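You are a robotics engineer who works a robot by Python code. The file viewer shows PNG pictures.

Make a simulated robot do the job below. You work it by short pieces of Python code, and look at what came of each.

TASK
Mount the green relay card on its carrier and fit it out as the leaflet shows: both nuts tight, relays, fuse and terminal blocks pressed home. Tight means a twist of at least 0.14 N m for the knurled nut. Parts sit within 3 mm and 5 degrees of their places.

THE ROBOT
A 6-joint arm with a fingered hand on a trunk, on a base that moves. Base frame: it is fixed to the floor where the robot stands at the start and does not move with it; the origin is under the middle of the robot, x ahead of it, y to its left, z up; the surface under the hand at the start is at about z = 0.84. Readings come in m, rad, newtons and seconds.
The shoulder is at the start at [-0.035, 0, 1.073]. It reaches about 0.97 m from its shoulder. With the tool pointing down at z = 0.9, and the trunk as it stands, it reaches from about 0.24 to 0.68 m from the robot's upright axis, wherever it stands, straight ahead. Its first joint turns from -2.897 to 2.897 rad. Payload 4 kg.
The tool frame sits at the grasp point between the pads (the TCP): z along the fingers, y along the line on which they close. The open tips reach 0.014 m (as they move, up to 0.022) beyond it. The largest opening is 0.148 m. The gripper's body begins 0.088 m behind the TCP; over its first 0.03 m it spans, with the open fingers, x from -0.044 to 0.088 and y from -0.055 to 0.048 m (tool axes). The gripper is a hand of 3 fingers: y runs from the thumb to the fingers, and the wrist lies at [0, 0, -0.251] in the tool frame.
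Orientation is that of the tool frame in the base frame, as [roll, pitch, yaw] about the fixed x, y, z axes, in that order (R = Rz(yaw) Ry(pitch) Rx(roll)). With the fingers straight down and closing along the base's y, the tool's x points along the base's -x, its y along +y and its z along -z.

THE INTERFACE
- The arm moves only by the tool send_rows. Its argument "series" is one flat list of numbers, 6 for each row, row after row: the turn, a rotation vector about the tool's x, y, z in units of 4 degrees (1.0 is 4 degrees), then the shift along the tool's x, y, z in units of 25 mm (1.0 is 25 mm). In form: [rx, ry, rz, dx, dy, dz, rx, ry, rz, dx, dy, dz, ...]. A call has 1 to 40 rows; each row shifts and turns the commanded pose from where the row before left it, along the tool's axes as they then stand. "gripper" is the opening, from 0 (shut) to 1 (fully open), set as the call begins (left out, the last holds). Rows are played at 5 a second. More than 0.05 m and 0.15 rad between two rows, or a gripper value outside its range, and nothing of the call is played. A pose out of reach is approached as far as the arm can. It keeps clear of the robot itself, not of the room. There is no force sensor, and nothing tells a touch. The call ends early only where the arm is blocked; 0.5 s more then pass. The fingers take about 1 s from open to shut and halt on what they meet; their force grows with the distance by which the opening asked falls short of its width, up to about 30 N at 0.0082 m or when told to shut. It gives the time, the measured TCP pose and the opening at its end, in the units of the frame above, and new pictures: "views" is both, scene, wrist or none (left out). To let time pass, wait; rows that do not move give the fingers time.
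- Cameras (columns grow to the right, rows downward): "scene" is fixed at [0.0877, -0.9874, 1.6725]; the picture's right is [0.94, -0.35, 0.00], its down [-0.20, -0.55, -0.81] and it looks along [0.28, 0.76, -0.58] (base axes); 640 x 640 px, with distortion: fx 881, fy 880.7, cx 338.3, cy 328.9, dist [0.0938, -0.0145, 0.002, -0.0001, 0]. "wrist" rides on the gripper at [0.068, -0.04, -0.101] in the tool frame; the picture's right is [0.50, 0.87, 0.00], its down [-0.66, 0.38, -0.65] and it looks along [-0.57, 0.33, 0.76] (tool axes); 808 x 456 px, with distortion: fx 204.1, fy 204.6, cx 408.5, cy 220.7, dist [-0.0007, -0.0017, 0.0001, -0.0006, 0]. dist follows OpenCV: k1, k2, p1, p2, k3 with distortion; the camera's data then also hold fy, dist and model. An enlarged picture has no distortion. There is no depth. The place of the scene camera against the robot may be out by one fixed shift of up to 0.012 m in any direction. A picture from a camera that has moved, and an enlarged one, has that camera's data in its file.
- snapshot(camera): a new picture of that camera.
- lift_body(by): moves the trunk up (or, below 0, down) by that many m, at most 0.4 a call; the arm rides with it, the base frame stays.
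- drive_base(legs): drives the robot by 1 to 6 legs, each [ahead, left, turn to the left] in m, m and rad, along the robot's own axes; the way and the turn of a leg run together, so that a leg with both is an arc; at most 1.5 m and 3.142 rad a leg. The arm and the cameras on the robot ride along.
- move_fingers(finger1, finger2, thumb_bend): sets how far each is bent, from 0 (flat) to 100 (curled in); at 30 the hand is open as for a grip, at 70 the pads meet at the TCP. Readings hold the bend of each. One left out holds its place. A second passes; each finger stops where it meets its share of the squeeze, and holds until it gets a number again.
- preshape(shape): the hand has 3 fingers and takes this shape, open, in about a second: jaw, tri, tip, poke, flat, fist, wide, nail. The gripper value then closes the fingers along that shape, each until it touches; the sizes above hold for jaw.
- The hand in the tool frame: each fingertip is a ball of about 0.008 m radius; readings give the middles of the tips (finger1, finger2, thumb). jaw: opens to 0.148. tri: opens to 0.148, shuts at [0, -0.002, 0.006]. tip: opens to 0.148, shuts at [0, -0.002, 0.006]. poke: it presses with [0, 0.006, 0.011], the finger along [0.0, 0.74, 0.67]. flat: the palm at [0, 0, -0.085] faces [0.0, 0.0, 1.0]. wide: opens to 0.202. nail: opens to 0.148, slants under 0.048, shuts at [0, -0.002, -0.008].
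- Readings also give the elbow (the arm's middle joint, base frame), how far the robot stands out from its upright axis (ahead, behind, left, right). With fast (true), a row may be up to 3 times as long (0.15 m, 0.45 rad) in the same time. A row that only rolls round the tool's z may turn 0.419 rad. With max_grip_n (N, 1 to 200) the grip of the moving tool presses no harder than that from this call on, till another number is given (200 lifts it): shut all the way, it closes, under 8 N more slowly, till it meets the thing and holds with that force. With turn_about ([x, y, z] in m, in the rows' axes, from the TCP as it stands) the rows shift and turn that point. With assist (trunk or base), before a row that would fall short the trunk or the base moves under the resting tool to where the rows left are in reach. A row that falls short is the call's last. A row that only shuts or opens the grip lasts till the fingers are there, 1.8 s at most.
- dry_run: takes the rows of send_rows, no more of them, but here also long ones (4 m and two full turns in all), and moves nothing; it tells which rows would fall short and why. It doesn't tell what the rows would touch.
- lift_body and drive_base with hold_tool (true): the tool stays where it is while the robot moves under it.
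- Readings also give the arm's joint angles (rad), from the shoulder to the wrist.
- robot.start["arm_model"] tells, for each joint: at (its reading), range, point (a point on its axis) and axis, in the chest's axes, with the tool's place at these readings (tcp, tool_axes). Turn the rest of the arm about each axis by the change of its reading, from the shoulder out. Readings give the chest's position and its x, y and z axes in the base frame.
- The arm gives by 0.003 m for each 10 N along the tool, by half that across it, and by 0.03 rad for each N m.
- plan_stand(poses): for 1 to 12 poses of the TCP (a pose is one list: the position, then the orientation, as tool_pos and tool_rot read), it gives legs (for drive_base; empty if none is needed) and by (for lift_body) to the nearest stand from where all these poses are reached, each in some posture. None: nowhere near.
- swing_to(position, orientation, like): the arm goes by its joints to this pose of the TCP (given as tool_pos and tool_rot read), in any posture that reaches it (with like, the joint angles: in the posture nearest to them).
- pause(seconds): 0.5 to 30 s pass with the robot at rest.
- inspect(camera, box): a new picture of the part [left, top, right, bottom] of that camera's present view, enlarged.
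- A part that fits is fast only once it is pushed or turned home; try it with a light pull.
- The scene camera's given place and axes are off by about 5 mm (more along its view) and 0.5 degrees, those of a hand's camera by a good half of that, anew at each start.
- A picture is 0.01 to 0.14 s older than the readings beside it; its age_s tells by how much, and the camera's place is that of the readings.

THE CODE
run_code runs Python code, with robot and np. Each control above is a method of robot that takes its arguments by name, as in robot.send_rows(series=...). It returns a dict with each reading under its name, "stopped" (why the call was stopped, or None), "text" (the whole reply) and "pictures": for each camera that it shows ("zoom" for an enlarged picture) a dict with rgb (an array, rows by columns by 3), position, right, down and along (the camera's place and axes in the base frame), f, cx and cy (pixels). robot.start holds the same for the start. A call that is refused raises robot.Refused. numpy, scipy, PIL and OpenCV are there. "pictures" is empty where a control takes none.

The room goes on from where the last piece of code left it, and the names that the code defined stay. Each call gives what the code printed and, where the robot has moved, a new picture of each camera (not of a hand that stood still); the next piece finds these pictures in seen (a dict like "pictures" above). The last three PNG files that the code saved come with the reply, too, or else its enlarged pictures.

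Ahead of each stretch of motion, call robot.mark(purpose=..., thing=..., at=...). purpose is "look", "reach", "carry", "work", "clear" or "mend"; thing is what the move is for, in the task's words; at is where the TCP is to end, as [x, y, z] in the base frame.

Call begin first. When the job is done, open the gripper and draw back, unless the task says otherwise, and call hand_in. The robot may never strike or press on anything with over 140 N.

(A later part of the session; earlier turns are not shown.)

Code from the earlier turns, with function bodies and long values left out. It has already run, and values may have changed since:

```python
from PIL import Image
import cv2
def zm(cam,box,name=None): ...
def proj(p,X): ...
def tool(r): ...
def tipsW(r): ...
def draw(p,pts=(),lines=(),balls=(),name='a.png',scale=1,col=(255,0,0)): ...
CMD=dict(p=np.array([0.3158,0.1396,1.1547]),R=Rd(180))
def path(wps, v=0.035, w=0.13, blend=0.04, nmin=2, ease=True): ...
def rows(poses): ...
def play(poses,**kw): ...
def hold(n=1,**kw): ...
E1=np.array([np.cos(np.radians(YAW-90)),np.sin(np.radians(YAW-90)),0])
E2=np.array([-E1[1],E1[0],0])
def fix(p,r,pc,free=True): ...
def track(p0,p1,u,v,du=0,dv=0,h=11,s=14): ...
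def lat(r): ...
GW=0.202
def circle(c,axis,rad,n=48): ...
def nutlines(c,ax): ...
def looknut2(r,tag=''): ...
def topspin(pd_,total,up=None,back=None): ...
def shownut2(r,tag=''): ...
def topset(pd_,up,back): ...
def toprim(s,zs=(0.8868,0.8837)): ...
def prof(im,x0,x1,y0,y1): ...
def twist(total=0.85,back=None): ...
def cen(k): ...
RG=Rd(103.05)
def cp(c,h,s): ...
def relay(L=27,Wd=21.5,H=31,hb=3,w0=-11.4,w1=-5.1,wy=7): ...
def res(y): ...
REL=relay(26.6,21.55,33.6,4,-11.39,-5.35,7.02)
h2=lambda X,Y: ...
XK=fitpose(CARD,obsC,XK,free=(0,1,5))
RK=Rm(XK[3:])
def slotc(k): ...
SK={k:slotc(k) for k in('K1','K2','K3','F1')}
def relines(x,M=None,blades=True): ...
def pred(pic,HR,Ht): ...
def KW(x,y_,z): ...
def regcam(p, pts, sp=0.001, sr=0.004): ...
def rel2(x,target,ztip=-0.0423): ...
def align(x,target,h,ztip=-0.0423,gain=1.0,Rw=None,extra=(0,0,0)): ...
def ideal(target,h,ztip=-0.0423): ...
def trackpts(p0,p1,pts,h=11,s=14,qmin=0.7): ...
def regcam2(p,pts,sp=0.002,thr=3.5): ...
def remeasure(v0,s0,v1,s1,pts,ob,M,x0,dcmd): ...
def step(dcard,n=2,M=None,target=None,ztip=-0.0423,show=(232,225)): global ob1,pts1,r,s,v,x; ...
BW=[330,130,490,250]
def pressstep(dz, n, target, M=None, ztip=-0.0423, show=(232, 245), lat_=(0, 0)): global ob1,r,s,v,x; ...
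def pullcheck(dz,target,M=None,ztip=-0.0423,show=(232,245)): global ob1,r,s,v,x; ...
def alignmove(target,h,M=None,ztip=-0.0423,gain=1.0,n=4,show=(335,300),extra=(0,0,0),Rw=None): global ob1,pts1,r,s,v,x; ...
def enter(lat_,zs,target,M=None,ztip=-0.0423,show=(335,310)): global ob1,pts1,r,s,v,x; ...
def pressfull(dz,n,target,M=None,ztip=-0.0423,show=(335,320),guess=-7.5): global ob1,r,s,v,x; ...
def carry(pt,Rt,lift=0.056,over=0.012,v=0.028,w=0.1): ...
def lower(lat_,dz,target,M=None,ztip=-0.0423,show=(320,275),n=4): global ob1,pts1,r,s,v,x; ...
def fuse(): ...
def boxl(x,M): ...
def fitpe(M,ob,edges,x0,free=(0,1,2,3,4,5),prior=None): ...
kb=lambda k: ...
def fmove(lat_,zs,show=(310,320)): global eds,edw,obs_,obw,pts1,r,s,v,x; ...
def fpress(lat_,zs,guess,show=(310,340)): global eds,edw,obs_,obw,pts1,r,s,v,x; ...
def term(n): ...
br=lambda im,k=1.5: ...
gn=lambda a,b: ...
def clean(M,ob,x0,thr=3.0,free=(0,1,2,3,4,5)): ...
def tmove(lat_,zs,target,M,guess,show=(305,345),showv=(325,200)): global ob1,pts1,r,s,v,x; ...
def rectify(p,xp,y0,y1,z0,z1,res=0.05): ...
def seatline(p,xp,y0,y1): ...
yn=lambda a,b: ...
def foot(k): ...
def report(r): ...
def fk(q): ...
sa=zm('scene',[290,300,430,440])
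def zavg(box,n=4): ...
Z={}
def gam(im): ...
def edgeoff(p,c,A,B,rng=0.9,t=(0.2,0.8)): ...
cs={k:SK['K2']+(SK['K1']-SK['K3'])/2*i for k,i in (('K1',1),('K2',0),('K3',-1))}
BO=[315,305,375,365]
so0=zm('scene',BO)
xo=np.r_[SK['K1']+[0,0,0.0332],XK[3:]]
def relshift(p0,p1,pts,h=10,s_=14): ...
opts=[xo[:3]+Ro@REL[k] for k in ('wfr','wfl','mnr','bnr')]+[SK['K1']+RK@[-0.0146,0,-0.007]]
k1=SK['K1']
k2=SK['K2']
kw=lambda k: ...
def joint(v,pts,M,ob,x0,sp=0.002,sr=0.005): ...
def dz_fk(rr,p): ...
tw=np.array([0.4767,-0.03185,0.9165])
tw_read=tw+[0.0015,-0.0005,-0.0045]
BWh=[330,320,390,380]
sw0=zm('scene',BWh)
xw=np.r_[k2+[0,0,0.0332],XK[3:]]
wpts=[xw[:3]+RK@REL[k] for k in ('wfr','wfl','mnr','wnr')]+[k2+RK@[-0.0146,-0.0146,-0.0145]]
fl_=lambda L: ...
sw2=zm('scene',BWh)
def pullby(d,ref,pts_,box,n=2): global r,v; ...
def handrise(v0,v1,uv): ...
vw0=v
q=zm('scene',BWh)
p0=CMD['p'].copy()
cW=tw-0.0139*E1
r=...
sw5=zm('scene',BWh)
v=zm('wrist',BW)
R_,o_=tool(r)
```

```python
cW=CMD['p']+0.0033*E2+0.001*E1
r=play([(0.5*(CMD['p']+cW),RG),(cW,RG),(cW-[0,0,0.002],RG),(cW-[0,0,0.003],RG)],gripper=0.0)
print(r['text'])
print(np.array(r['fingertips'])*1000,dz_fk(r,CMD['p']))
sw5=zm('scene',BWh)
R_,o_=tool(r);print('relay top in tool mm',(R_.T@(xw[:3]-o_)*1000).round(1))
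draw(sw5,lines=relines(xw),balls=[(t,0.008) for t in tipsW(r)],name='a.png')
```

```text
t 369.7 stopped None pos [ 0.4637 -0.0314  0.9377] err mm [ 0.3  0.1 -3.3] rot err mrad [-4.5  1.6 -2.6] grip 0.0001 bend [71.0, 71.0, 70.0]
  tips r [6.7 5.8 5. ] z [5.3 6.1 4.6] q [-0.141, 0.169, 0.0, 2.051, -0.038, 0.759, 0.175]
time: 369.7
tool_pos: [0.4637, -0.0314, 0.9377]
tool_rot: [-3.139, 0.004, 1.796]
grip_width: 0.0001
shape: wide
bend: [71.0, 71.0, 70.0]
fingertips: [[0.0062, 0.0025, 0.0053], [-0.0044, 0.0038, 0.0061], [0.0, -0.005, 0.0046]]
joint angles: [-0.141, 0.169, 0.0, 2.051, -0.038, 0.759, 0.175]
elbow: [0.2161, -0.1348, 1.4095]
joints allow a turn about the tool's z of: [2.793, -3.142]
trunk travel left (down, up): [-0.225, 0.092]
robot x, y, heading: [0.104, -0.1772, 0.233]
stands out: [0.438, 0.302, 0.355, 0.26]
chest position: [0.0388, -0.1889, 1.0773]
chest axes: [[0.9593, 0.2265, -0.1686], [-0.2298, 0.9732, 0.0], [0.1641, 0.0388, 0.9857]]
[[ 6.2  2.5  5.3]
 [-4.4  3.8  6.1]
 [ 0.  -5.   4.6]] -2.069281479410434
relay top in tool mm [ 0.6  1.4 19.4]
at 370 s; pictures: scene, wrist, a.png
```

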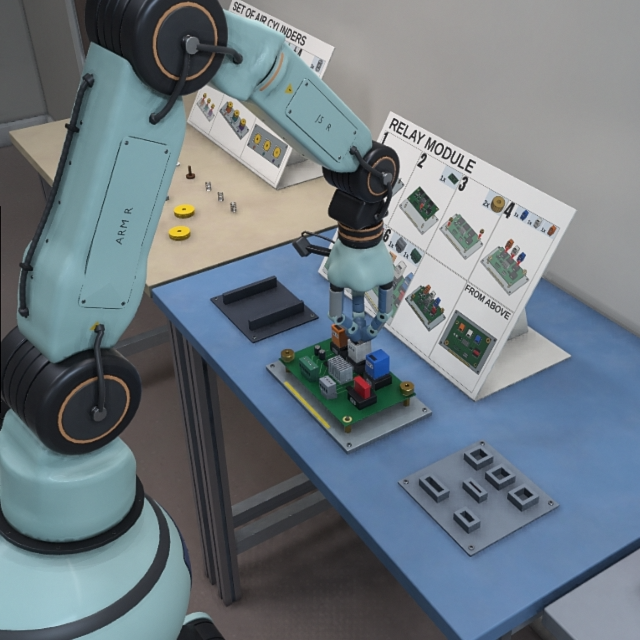

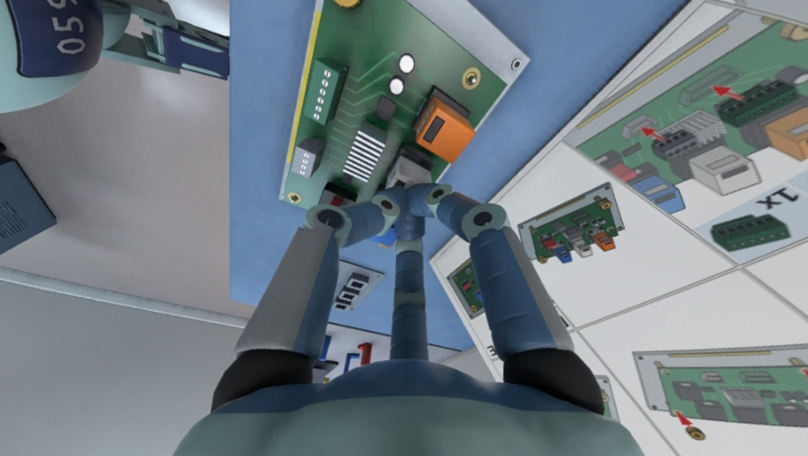

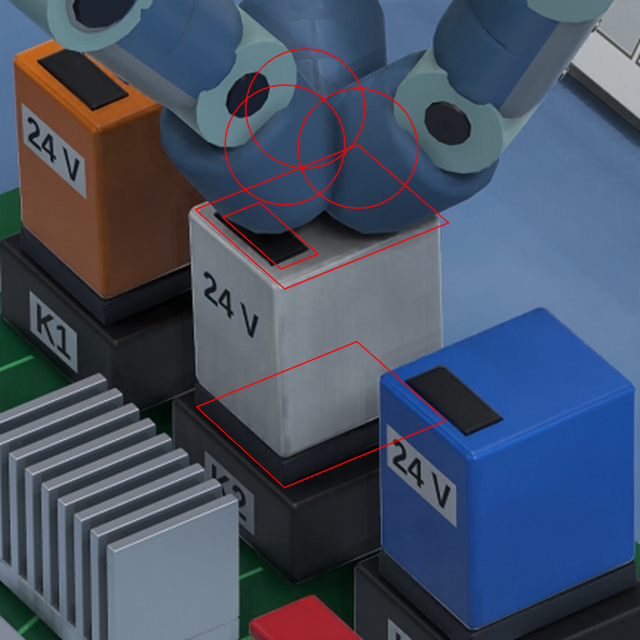

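```python
robot.mark(purpose='work',thing='white relay',at=[0.4649,-0.0306,0.931])
p0=CMD['p']+0.001*E1;zt0=p0[2]
r=play([(p0-[0,0,z/1000],RG) for z in (2,4.5,7,9.5,12,14,15.5,15.5)])
print(np.array(r['fingertips'])*1000,dz_fk(r,CMD['p']))
sw6=zm('scene',BWh)
wp2=[xw[:3]+RK@REL[k] for k in ('mnr','bnr','mnl')]+[xw[:3]+RK@[-0.0133,0,-0.012],xw[:3]+RK@[-0.0133,-0.01077,-0.003]]
print('part',fl_(relshift(sw0,sw6,wp2,s_=14)))
draw(sw6,lines=relines(xw),name='a.png')
```

```text
t 371.4 stopped None pos [ 0.4675 -0.0329  0.9324] err mm [ 3.1 -1.6  6.9] rot err mrad [-2.9 -5.4 -4.6] grip 0.0001 bend [71.0, 71.0, 70.0]
  tips r [6.6 4.5 5. ] z [5.3 5.4 4.6] q [-0.14, 0.185, 0.0, 2.047, -0.042, 0.742, 0.175]
[[ 6.4  1.4  5.3]
 [-2.9  3.5  5.4]
 [ 0.  -5.   4.6]] 7.686528021698891
part [(0.4, 0.5, 0.98), (-0.3, 0.3, 0.95), (-0.1, 0.8, 0.98), (0.2, 0.5, 0.97), (1.2, 0.6, 0.99)]
at 371 s; pictures: scene, wrist, a.png
```

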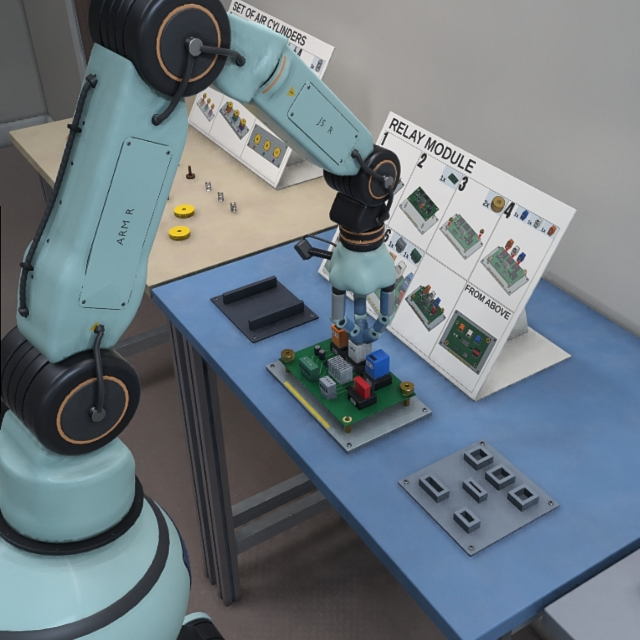

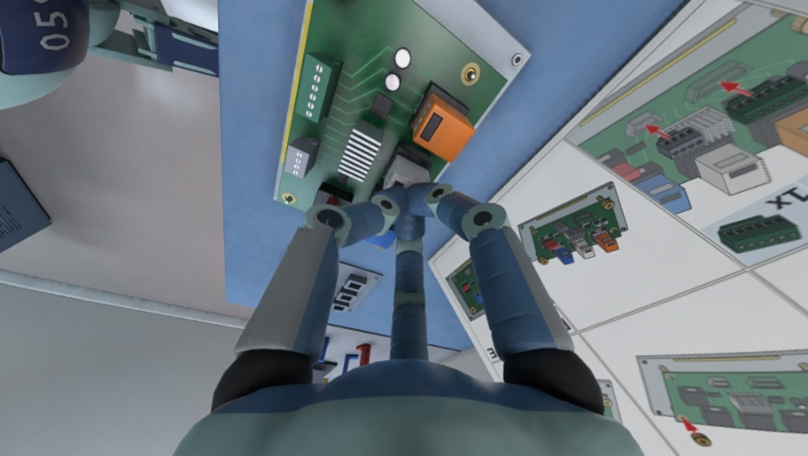

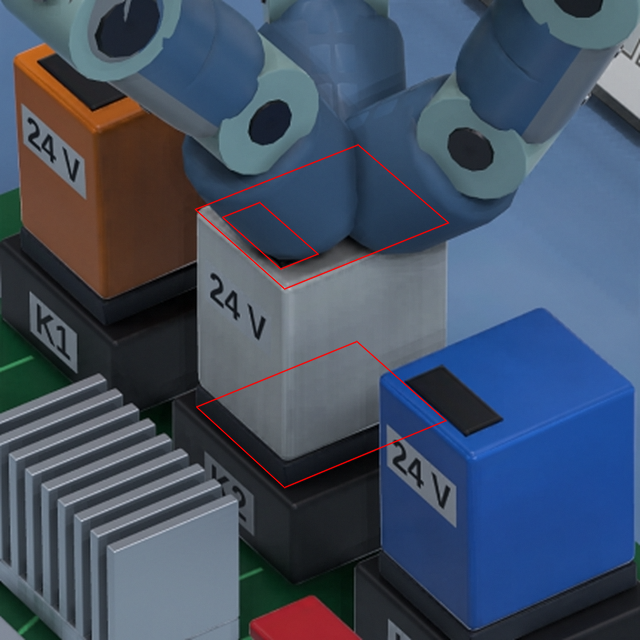

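```python
def hop(pxy,zlow):
    a=CMD['p'].copy();b=np.r_[pxy[:2],zt0+0.004];a2=np.r_[a[:2],zt0+0.004]
    n=max(3,int(np.linalg.norm(b-a2)/0.016)+1)
    us=0.5-0.5*np.cos(np.linspace(0,np.pi,n+1)[1:])
    up=[(np.r_[a[:2],z],RG) for z in (a[2]+0.005,a[2]+0.011,zt0+0.002)]
    over=[(a2+(b-a2)*u+[0,0,0.003*np.sin(np.pi*u)],RG) for u in us]
    dn=[(np.r_[b[:2],zt0-z/1000],RG) for z in (0,3,6,9,12,14,15.5,15.5)]
    return up+over,dn
pW=CMD['p'].copy()
pO=pW+(k1-k2)-0.0005*E1
robot.mark(purpose='reach',thing='orange relay',at=(k1+[0,0,0.052]).tolist())
a,b=hop(pO,0)
r=play(a)
q=zm('scene',BWh);print('white after lift-off',fl_(relshift(sw0,q,wp2,s_=14)))
robot.mark(purpose='work',thing='orange relay',at=(k1+[0,0,0.047]).tolist())
r=play(b);print(np.array(r['fingertips'])*1000,dz_fk(r,CMD['p']))
so7=zm('scene',BO)
op3=[xo[:3]+RK@REL[k] for k in ('mnr','bnr','mnl')]+[xo[:3]+RK@[-0.0133,0,-0.012],xo[:3]+RK@[-0.0133,-0.01077,-0.003]]
print('orange',fl_(relshift(so0,so7,op3,s_=14)))
draw(so7,lines=relines(xo),name='a.png')
```

```text
t 373.0 stopped None pos [0.4557 0.0133 0.9408] err mm [ 1.6  1.8 -4.2] rot err mrad [-5.7 -1.9 -3.6] grip 0.0001 bend [71.0, 71.0, 70.0]
  tips r [6.8 6.  5. ] z [5.9 5.9 4.6] q [-0.253, 0.188, 0.0, 2.011, -0.07, 0.782, 0.304]
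white after lift-off [(0.3, -0.1, 0.99), (0.2, -0.1, 0.97), (-0.3, 0.3, 0.97), (-0.0, 0.1, 0.99), (1.0, -0.8, 0.99)]
t 374.7 stopped None pos [0.457  0.0118 0.9317] err mm [2.9 0.3 6.2] rot err mrad [-1.  -9.  -3.5] grip 0.0001 bend [71.0, 71.0, 70.0]
  tips r [6.3 4.4 5. ] z [4.3 4.9 4.6] q [-0.25, 0.202, 0.0, 2.023, -0.07, 0.747, 0.304]
[[ 6.1  1.4  4.3]
 [-3.1  3.1  4.9]
 [ 0.  -5.   4.6]] 8.147502901534542
orange [(-2.6, -0.1, 0.96), (-1.9, -1.1, 0.85), (-0.1, 1.0, 0.95), (-2.0, -0.1, 0.99), (-4.2, -2.7, 0.86)]
at 375 s; pictures: scene, wrist, a.png
```

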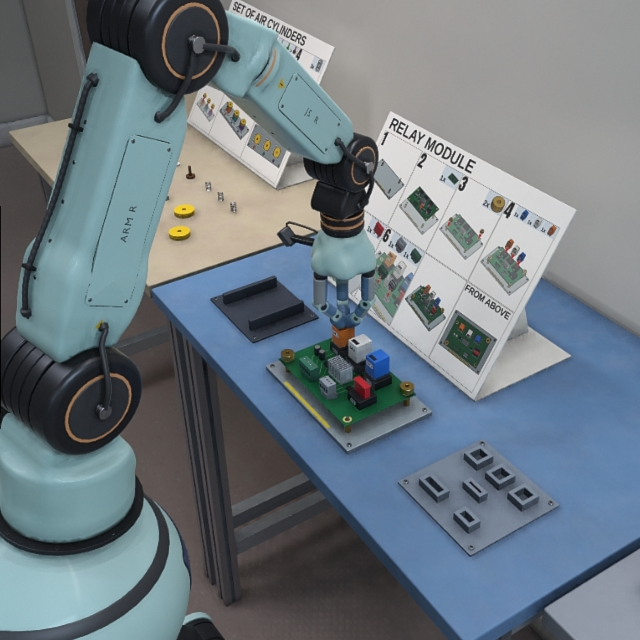

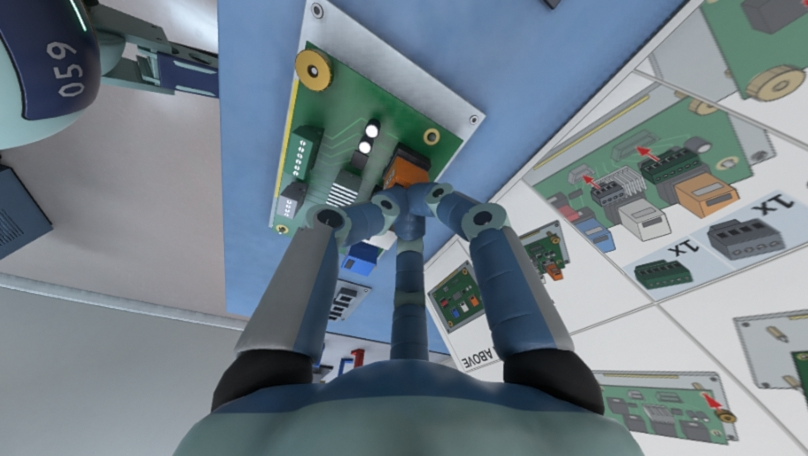

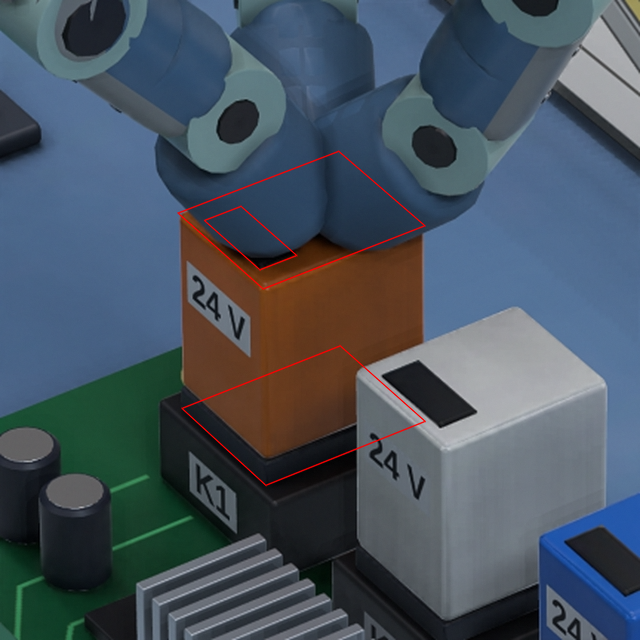

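```python
k3=SK['K3'];pB=pW+(k3-k2)-0.0005*E1
robot.mark(purpose='reach',thing='blue relay',at=(k3+[0,0,0.052]).tolist())
a,b=hop(pB,0)
r=play(a)
q=zm('scene',BO);print('orange after lift-off',fl_(relshift(so0,q,op3+opts,s_=14)))
robot.mark(purpose='work',thing='blue relay',at=(k3+[0,0,0.047]).tolist())
r=play(b);print(np.array(r['fingertips'])*1000,dz_fk(r,CMD['p']))
xb=np.r_[k3+[0,0,0.0332],XK[3:]]
sb=zm('scene',[347,335,407,395]);draw(sb,lines=relines(xb),name='a.png')
```

```text
t 376.8 stopped None pos [ 0.4756 -0.0743  0.941 ] err mm [ 1.9 -0.  -4. ] rot err mrad [-4.3  0.7 -2.6] grip 0.0001 bend [71.0, 71.0, 70.0]
  tips r [6.3 5.4 5. ] z [4.3 5.7 4.6] q [-0.031, 0.157, 0.0, 2.054, -0.012, 0.763, 0.045]
orange after lift-off [(-2.3, -0.1, 0.92), (-2.8, -2.1, 0.86), (-0.3, 0.4, 0.94), (-2.2, -0.6, 0.98), (12.2, -4.9, 0.5), (-2.9, -1.0, 1.0), (-1.4, -0.1, 1.0), (-2.3, -0.1, 0.92), (-2.8, -2.1, 0.86), (-0.1, 0.2, 1.0)]
t 378.5 stopped None pos [ 0.4756 -0.0734  0.9313] err mm [1.9 0.9 5.8] rot err mrad [-4.4 -7.8 -1.5] grip 0.0001 bend [71.0, 71.0, 70.0]
  tips r [6.3 4.5 5. ] z [4.3 5.1 4.6] q [-0.033, 0.173, 0.0, 2.063, -0.017, 0.73, 0.052]
[[ 6.1  1.4  4.3]
 [-3.1  3.2  5.1]
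 [ 0.  -5.   4.6]] 7.986077668747704
at 379 s; pictures: scene, wrist, a.png
```

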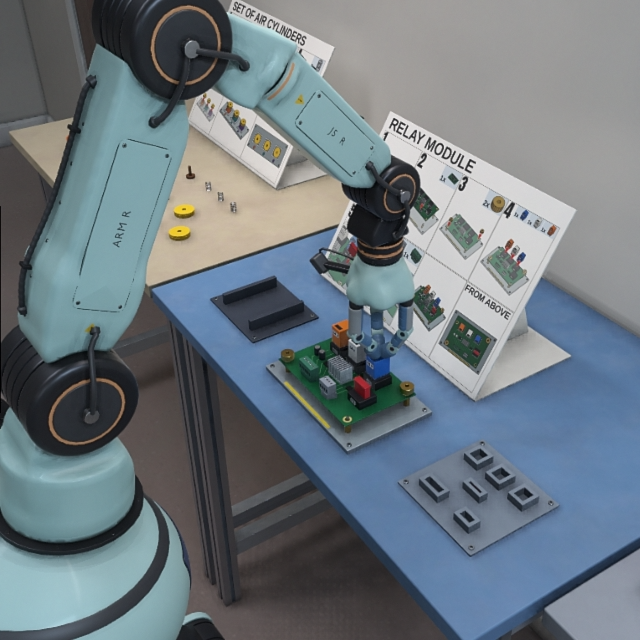

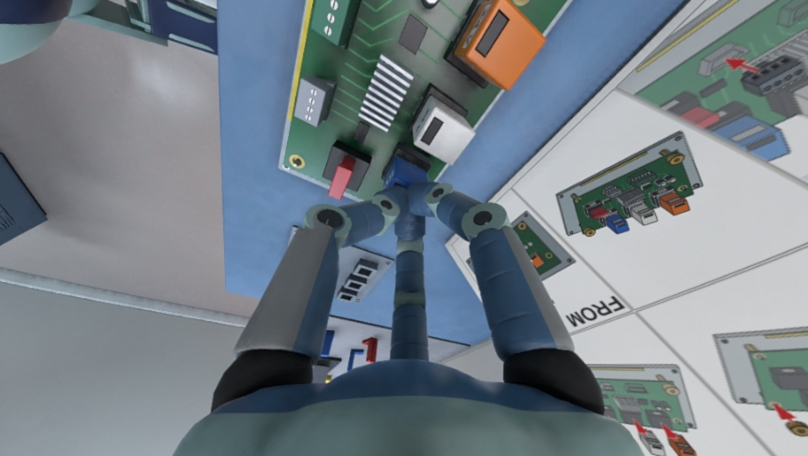

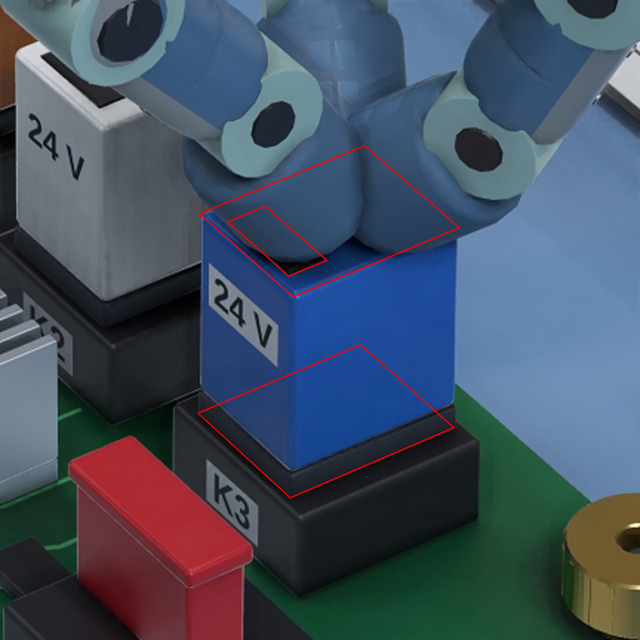

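```python
p0=CMD['p'].copy()
pend=np.array([0.385,-0.045,1.06])
robot.mark(purpose='clear',thing='blue relay',at=pend.tolist())
ps1=[(p0+[0,0,z],RG) for z in (0.005,0.011,0.02,0.034,0.05)]
CMD['p']=ps1[-1][0];ps2=path([(pend,RG)],v=0.024,w=0.08,ease=False);CMD['p']=p0
print(robot.dry_run(series=rows(ps1+ps2))['text'])
r=play(ps1);r=play(ps2+[ps2[-1]],gripper=0.14/GW)
Z2={}
for k in SK:
    c=proj(sa,SK[k]+[0,0,0.01])[0]
    u=290+(c[0]+0.5)*140/640;w=300+(c[1]+0.5)*140/640
    Z2[k]=zavg([int(u-30),int(w-30),int(u+30),int(w+30)])
L,Wd=13.3,10.775;H=33.2
E={'sil_nl_lo':((-L,Wd,6),(-L,Wd,17)),'top_left':((-L,Wd,H),(L,Wd,H)),'top_far_a':((L,Wd,H),(L,0,H)),'top_far_b':((L,0,H),(L,-Wd,H)),
   'win_near':((-11.39,7,H+.2),(-11.39,-7,H+.2)),'win_l':((-11.39,7.02,H+.2),(-5.35,7.02,H+.2)),'win_r':((-11.39,-7.02,H+.2),(-5.35,-7.02,H+.2)),
   'skirt_near_a':((-L,Wd,3.6),(-L,0,3.6)),'skirt_near_b':((-L,0,3.6),(-L,-Wd,3.6)),'skirt_right':((-L,-Wd,3.6),(-3,-Wd,3.6))}
for e,(A,B) in E.items():
    print('%-14s'%e,'now',[round(float(edgeoff(Z2[k],cs[k],A,B)[0]),2) for k in ('K1','K2','K3')],'before',[round(float(edgeoff(Z[k],cs[k],A,B)[0]),2) for k in ('K1','K2','K3')])
for e,(A,B) in {'top_far':((5.15,13.9,19.5),(5.15,-13.9,19.5)),'top_left':((-5.15,13.9,19.5),(5.15,13.9,19.5)),'foot_right':((-4.25,-12.8,0),(4.25,-12.8,0))}.items():
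    print('fuse',e,round(float(edgeoff(Z2['F1'],SK['F1'],A,B)[0]),2),round(float(edgeoff(Z['F1'],SK['F1'],A,B)[0]),2))
print('grey');seatline(zm('scene',[310,370,350,410]),-50.85,-30,-14.5)
print('green');seatline(zm('scene',[290,345,330,385]),-50.92,15,41)
sfin=zm('scene',[262,295,438,471]);Image.fromarray(br(cv2.resize(sfin['rgb'],None,fx=2,fy=2,interpolation=cv2.INTER_CUBIC),1.25)).save('a.png')
lf=zm('scene',[430,300,510,380]);Image.fromarray(cv2.resize(lf['rgb'],None,fx=1.5,fy=1.5,interpolation=cv2.INTER_CUBIC)).save('b.png')
```

```text
every row is in reach
fingertips at the last pose, as now bent (base frame): [[0.387, -0.038, 1.05], [0.39, -0.046, 1.05], [0.382, -0.045, 1.05]]
t 379.9 stopped None pos [ 0.475  -0.0748  0.9699] err mm [ 1.3 -0.5 -5.6] rot err mrad [-4.5 -2.7 -2.6] grip 0.0001 bend [71.0, 71.0, 70.0]
  tips r [6.3 4.  5. ] z [4.3 6.  4.6] q [-0.033, 0.103, 0.0, 2.028, -0.014, 0.84, 0.049]
t 381.6 stopped None pos [ 0.3849 -0.0431  1.0556] err mm [-0.1  1.9 -4.4] rot err mrad [-5.  -0.5 -2.6] grip 0.1401 bend [32.0, 32.0, 32.0]
  tips r [77.1 76.8 77.1] z [6.3 5.8 5.8] q [-0.211, -0.194, 0.0, 2.128, -0.047, 1.044, 0.239]
sil_nl_lo      now [0.38, 0.13, 0.2] before [0.43, 0.27, -0.03]
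top_left       now [0.02, 0.03, 0.23] before [0.05, 0.04, 0.03]
top_far_a      now [0.04, 0.04, 0.13] before [-0.06, -0.01, 0.38]
top_far_b      now [0.05, -0.0, 0.11] before [-0.11, 0.01, 0.35]
win_near       now [-0.1, -0.1, -0.08] before [-0.21, -0.13, 0.46]
win_l          now [-0.4, -0.38, -0.29] before [-0.25, -0.41, -0.36]
win_r          now [-0.2, -0.16, -0.12] before [0.09, -0.19, -0.19]
skirt_near_a   now [-0.35, -0.32, -0.35] before [-0.42, -0.38, -0.2]
skirt_near_b   now [-0.31, -0.35, -0.29] before [-0.47, -0.35, -0.17]
skirt_right    now [-0.31, -0.3, -0.35] before [-0.22, -0.33, -0.42]
fuse top_far 0.17 0.15
fuse top_left 0.09 0.08
fuse foot_right -0.03 -0.03
grey
edges [24.6, 17.95, 17.5, 12.75, 12.3, 9.6, 9.1, 1.7, 0.15]
edges [24.65, 18.55, 18.1, 17.65, 13.35, 12.9, 9.7, 9.1, 1.55, 0.15]
green
edges [24.45, 17.85, 17.4, 12.6, 9.45, 8.95, -0.15]
edges [24.5, 17.95, 12.7, 9.5, 9.0, -0.1]
at 382 s; pictures: scene, wrist, a.png, b.png
```

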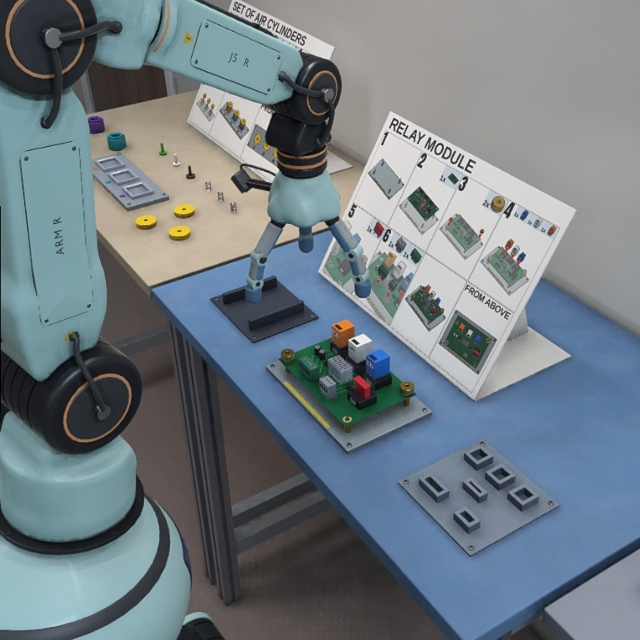

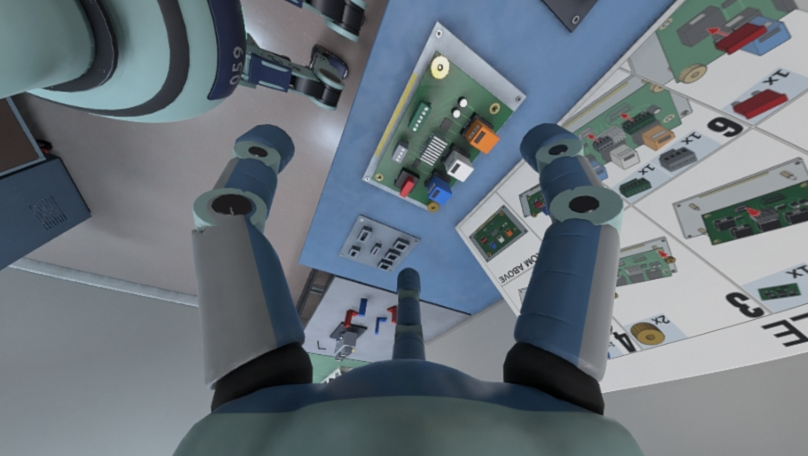

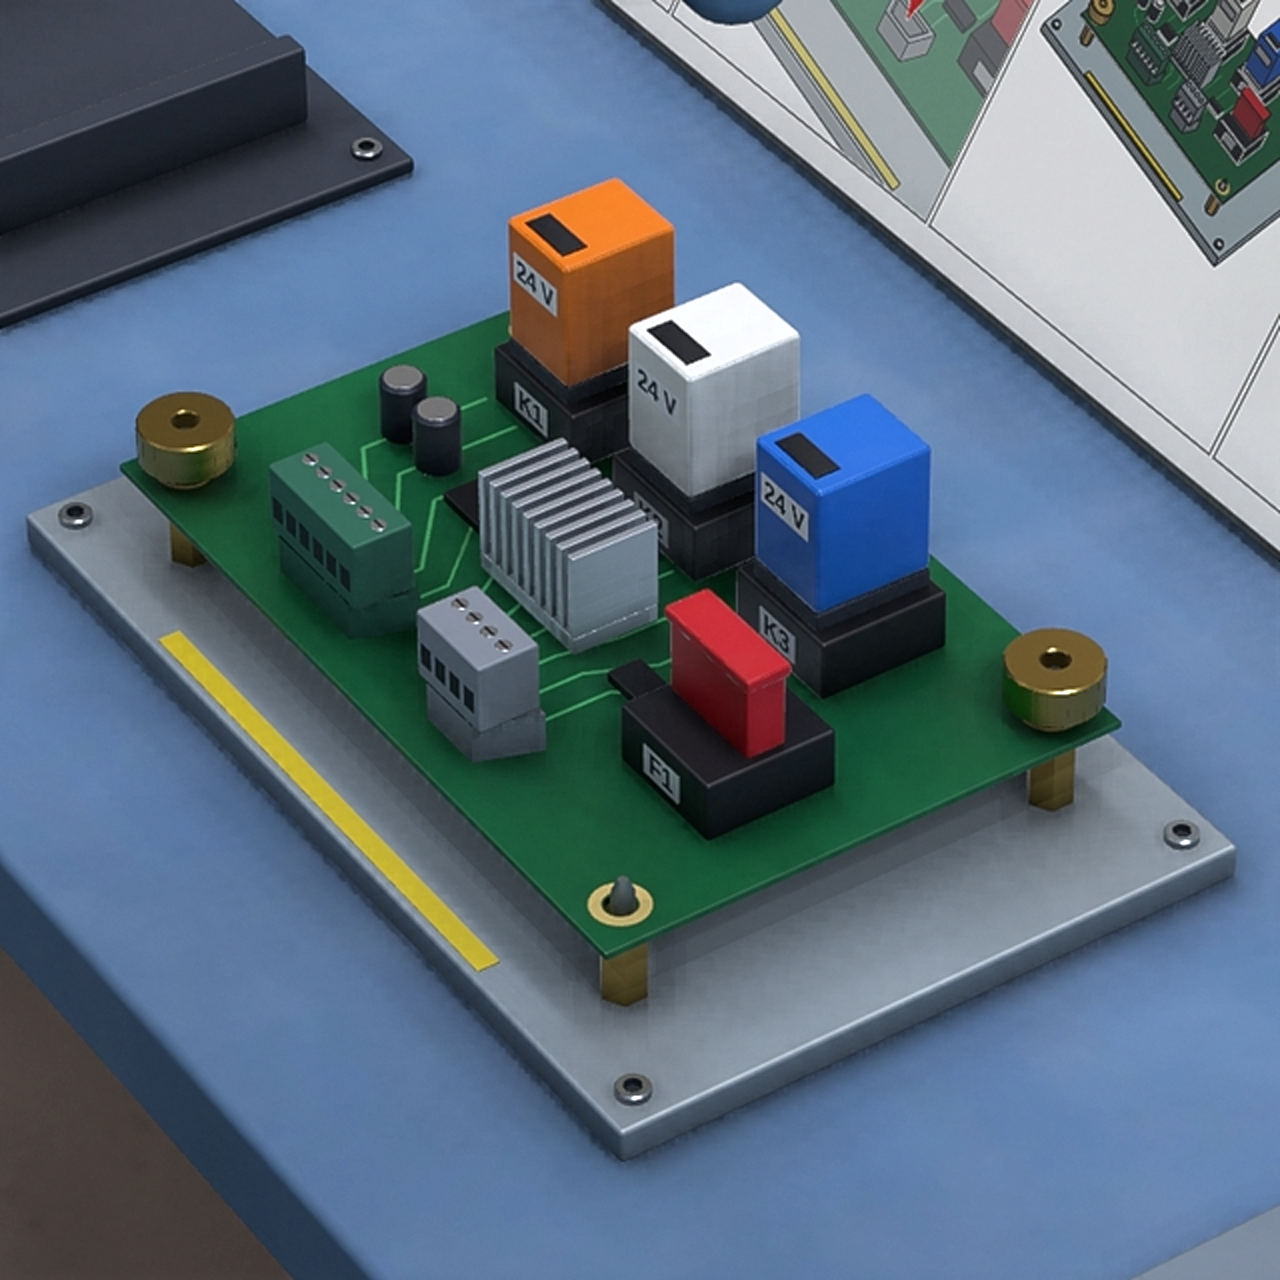

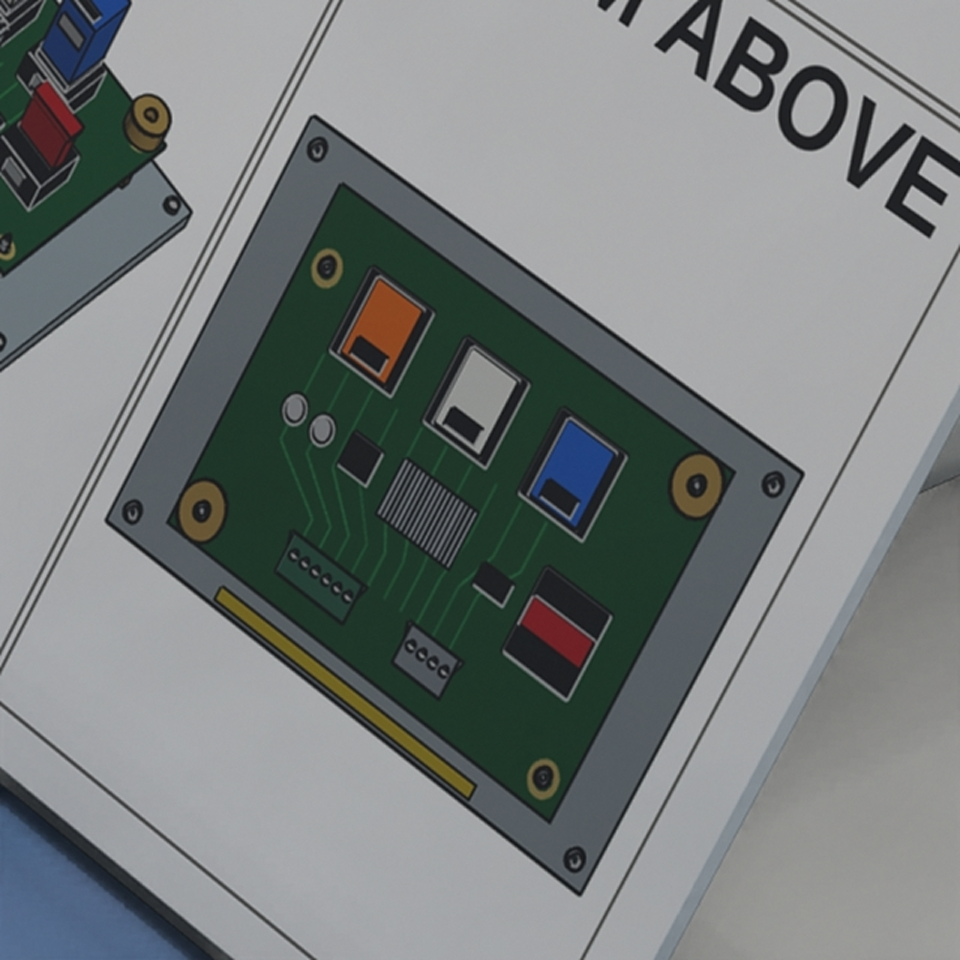

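Request:
hand_in()

```text
Handed in.
```

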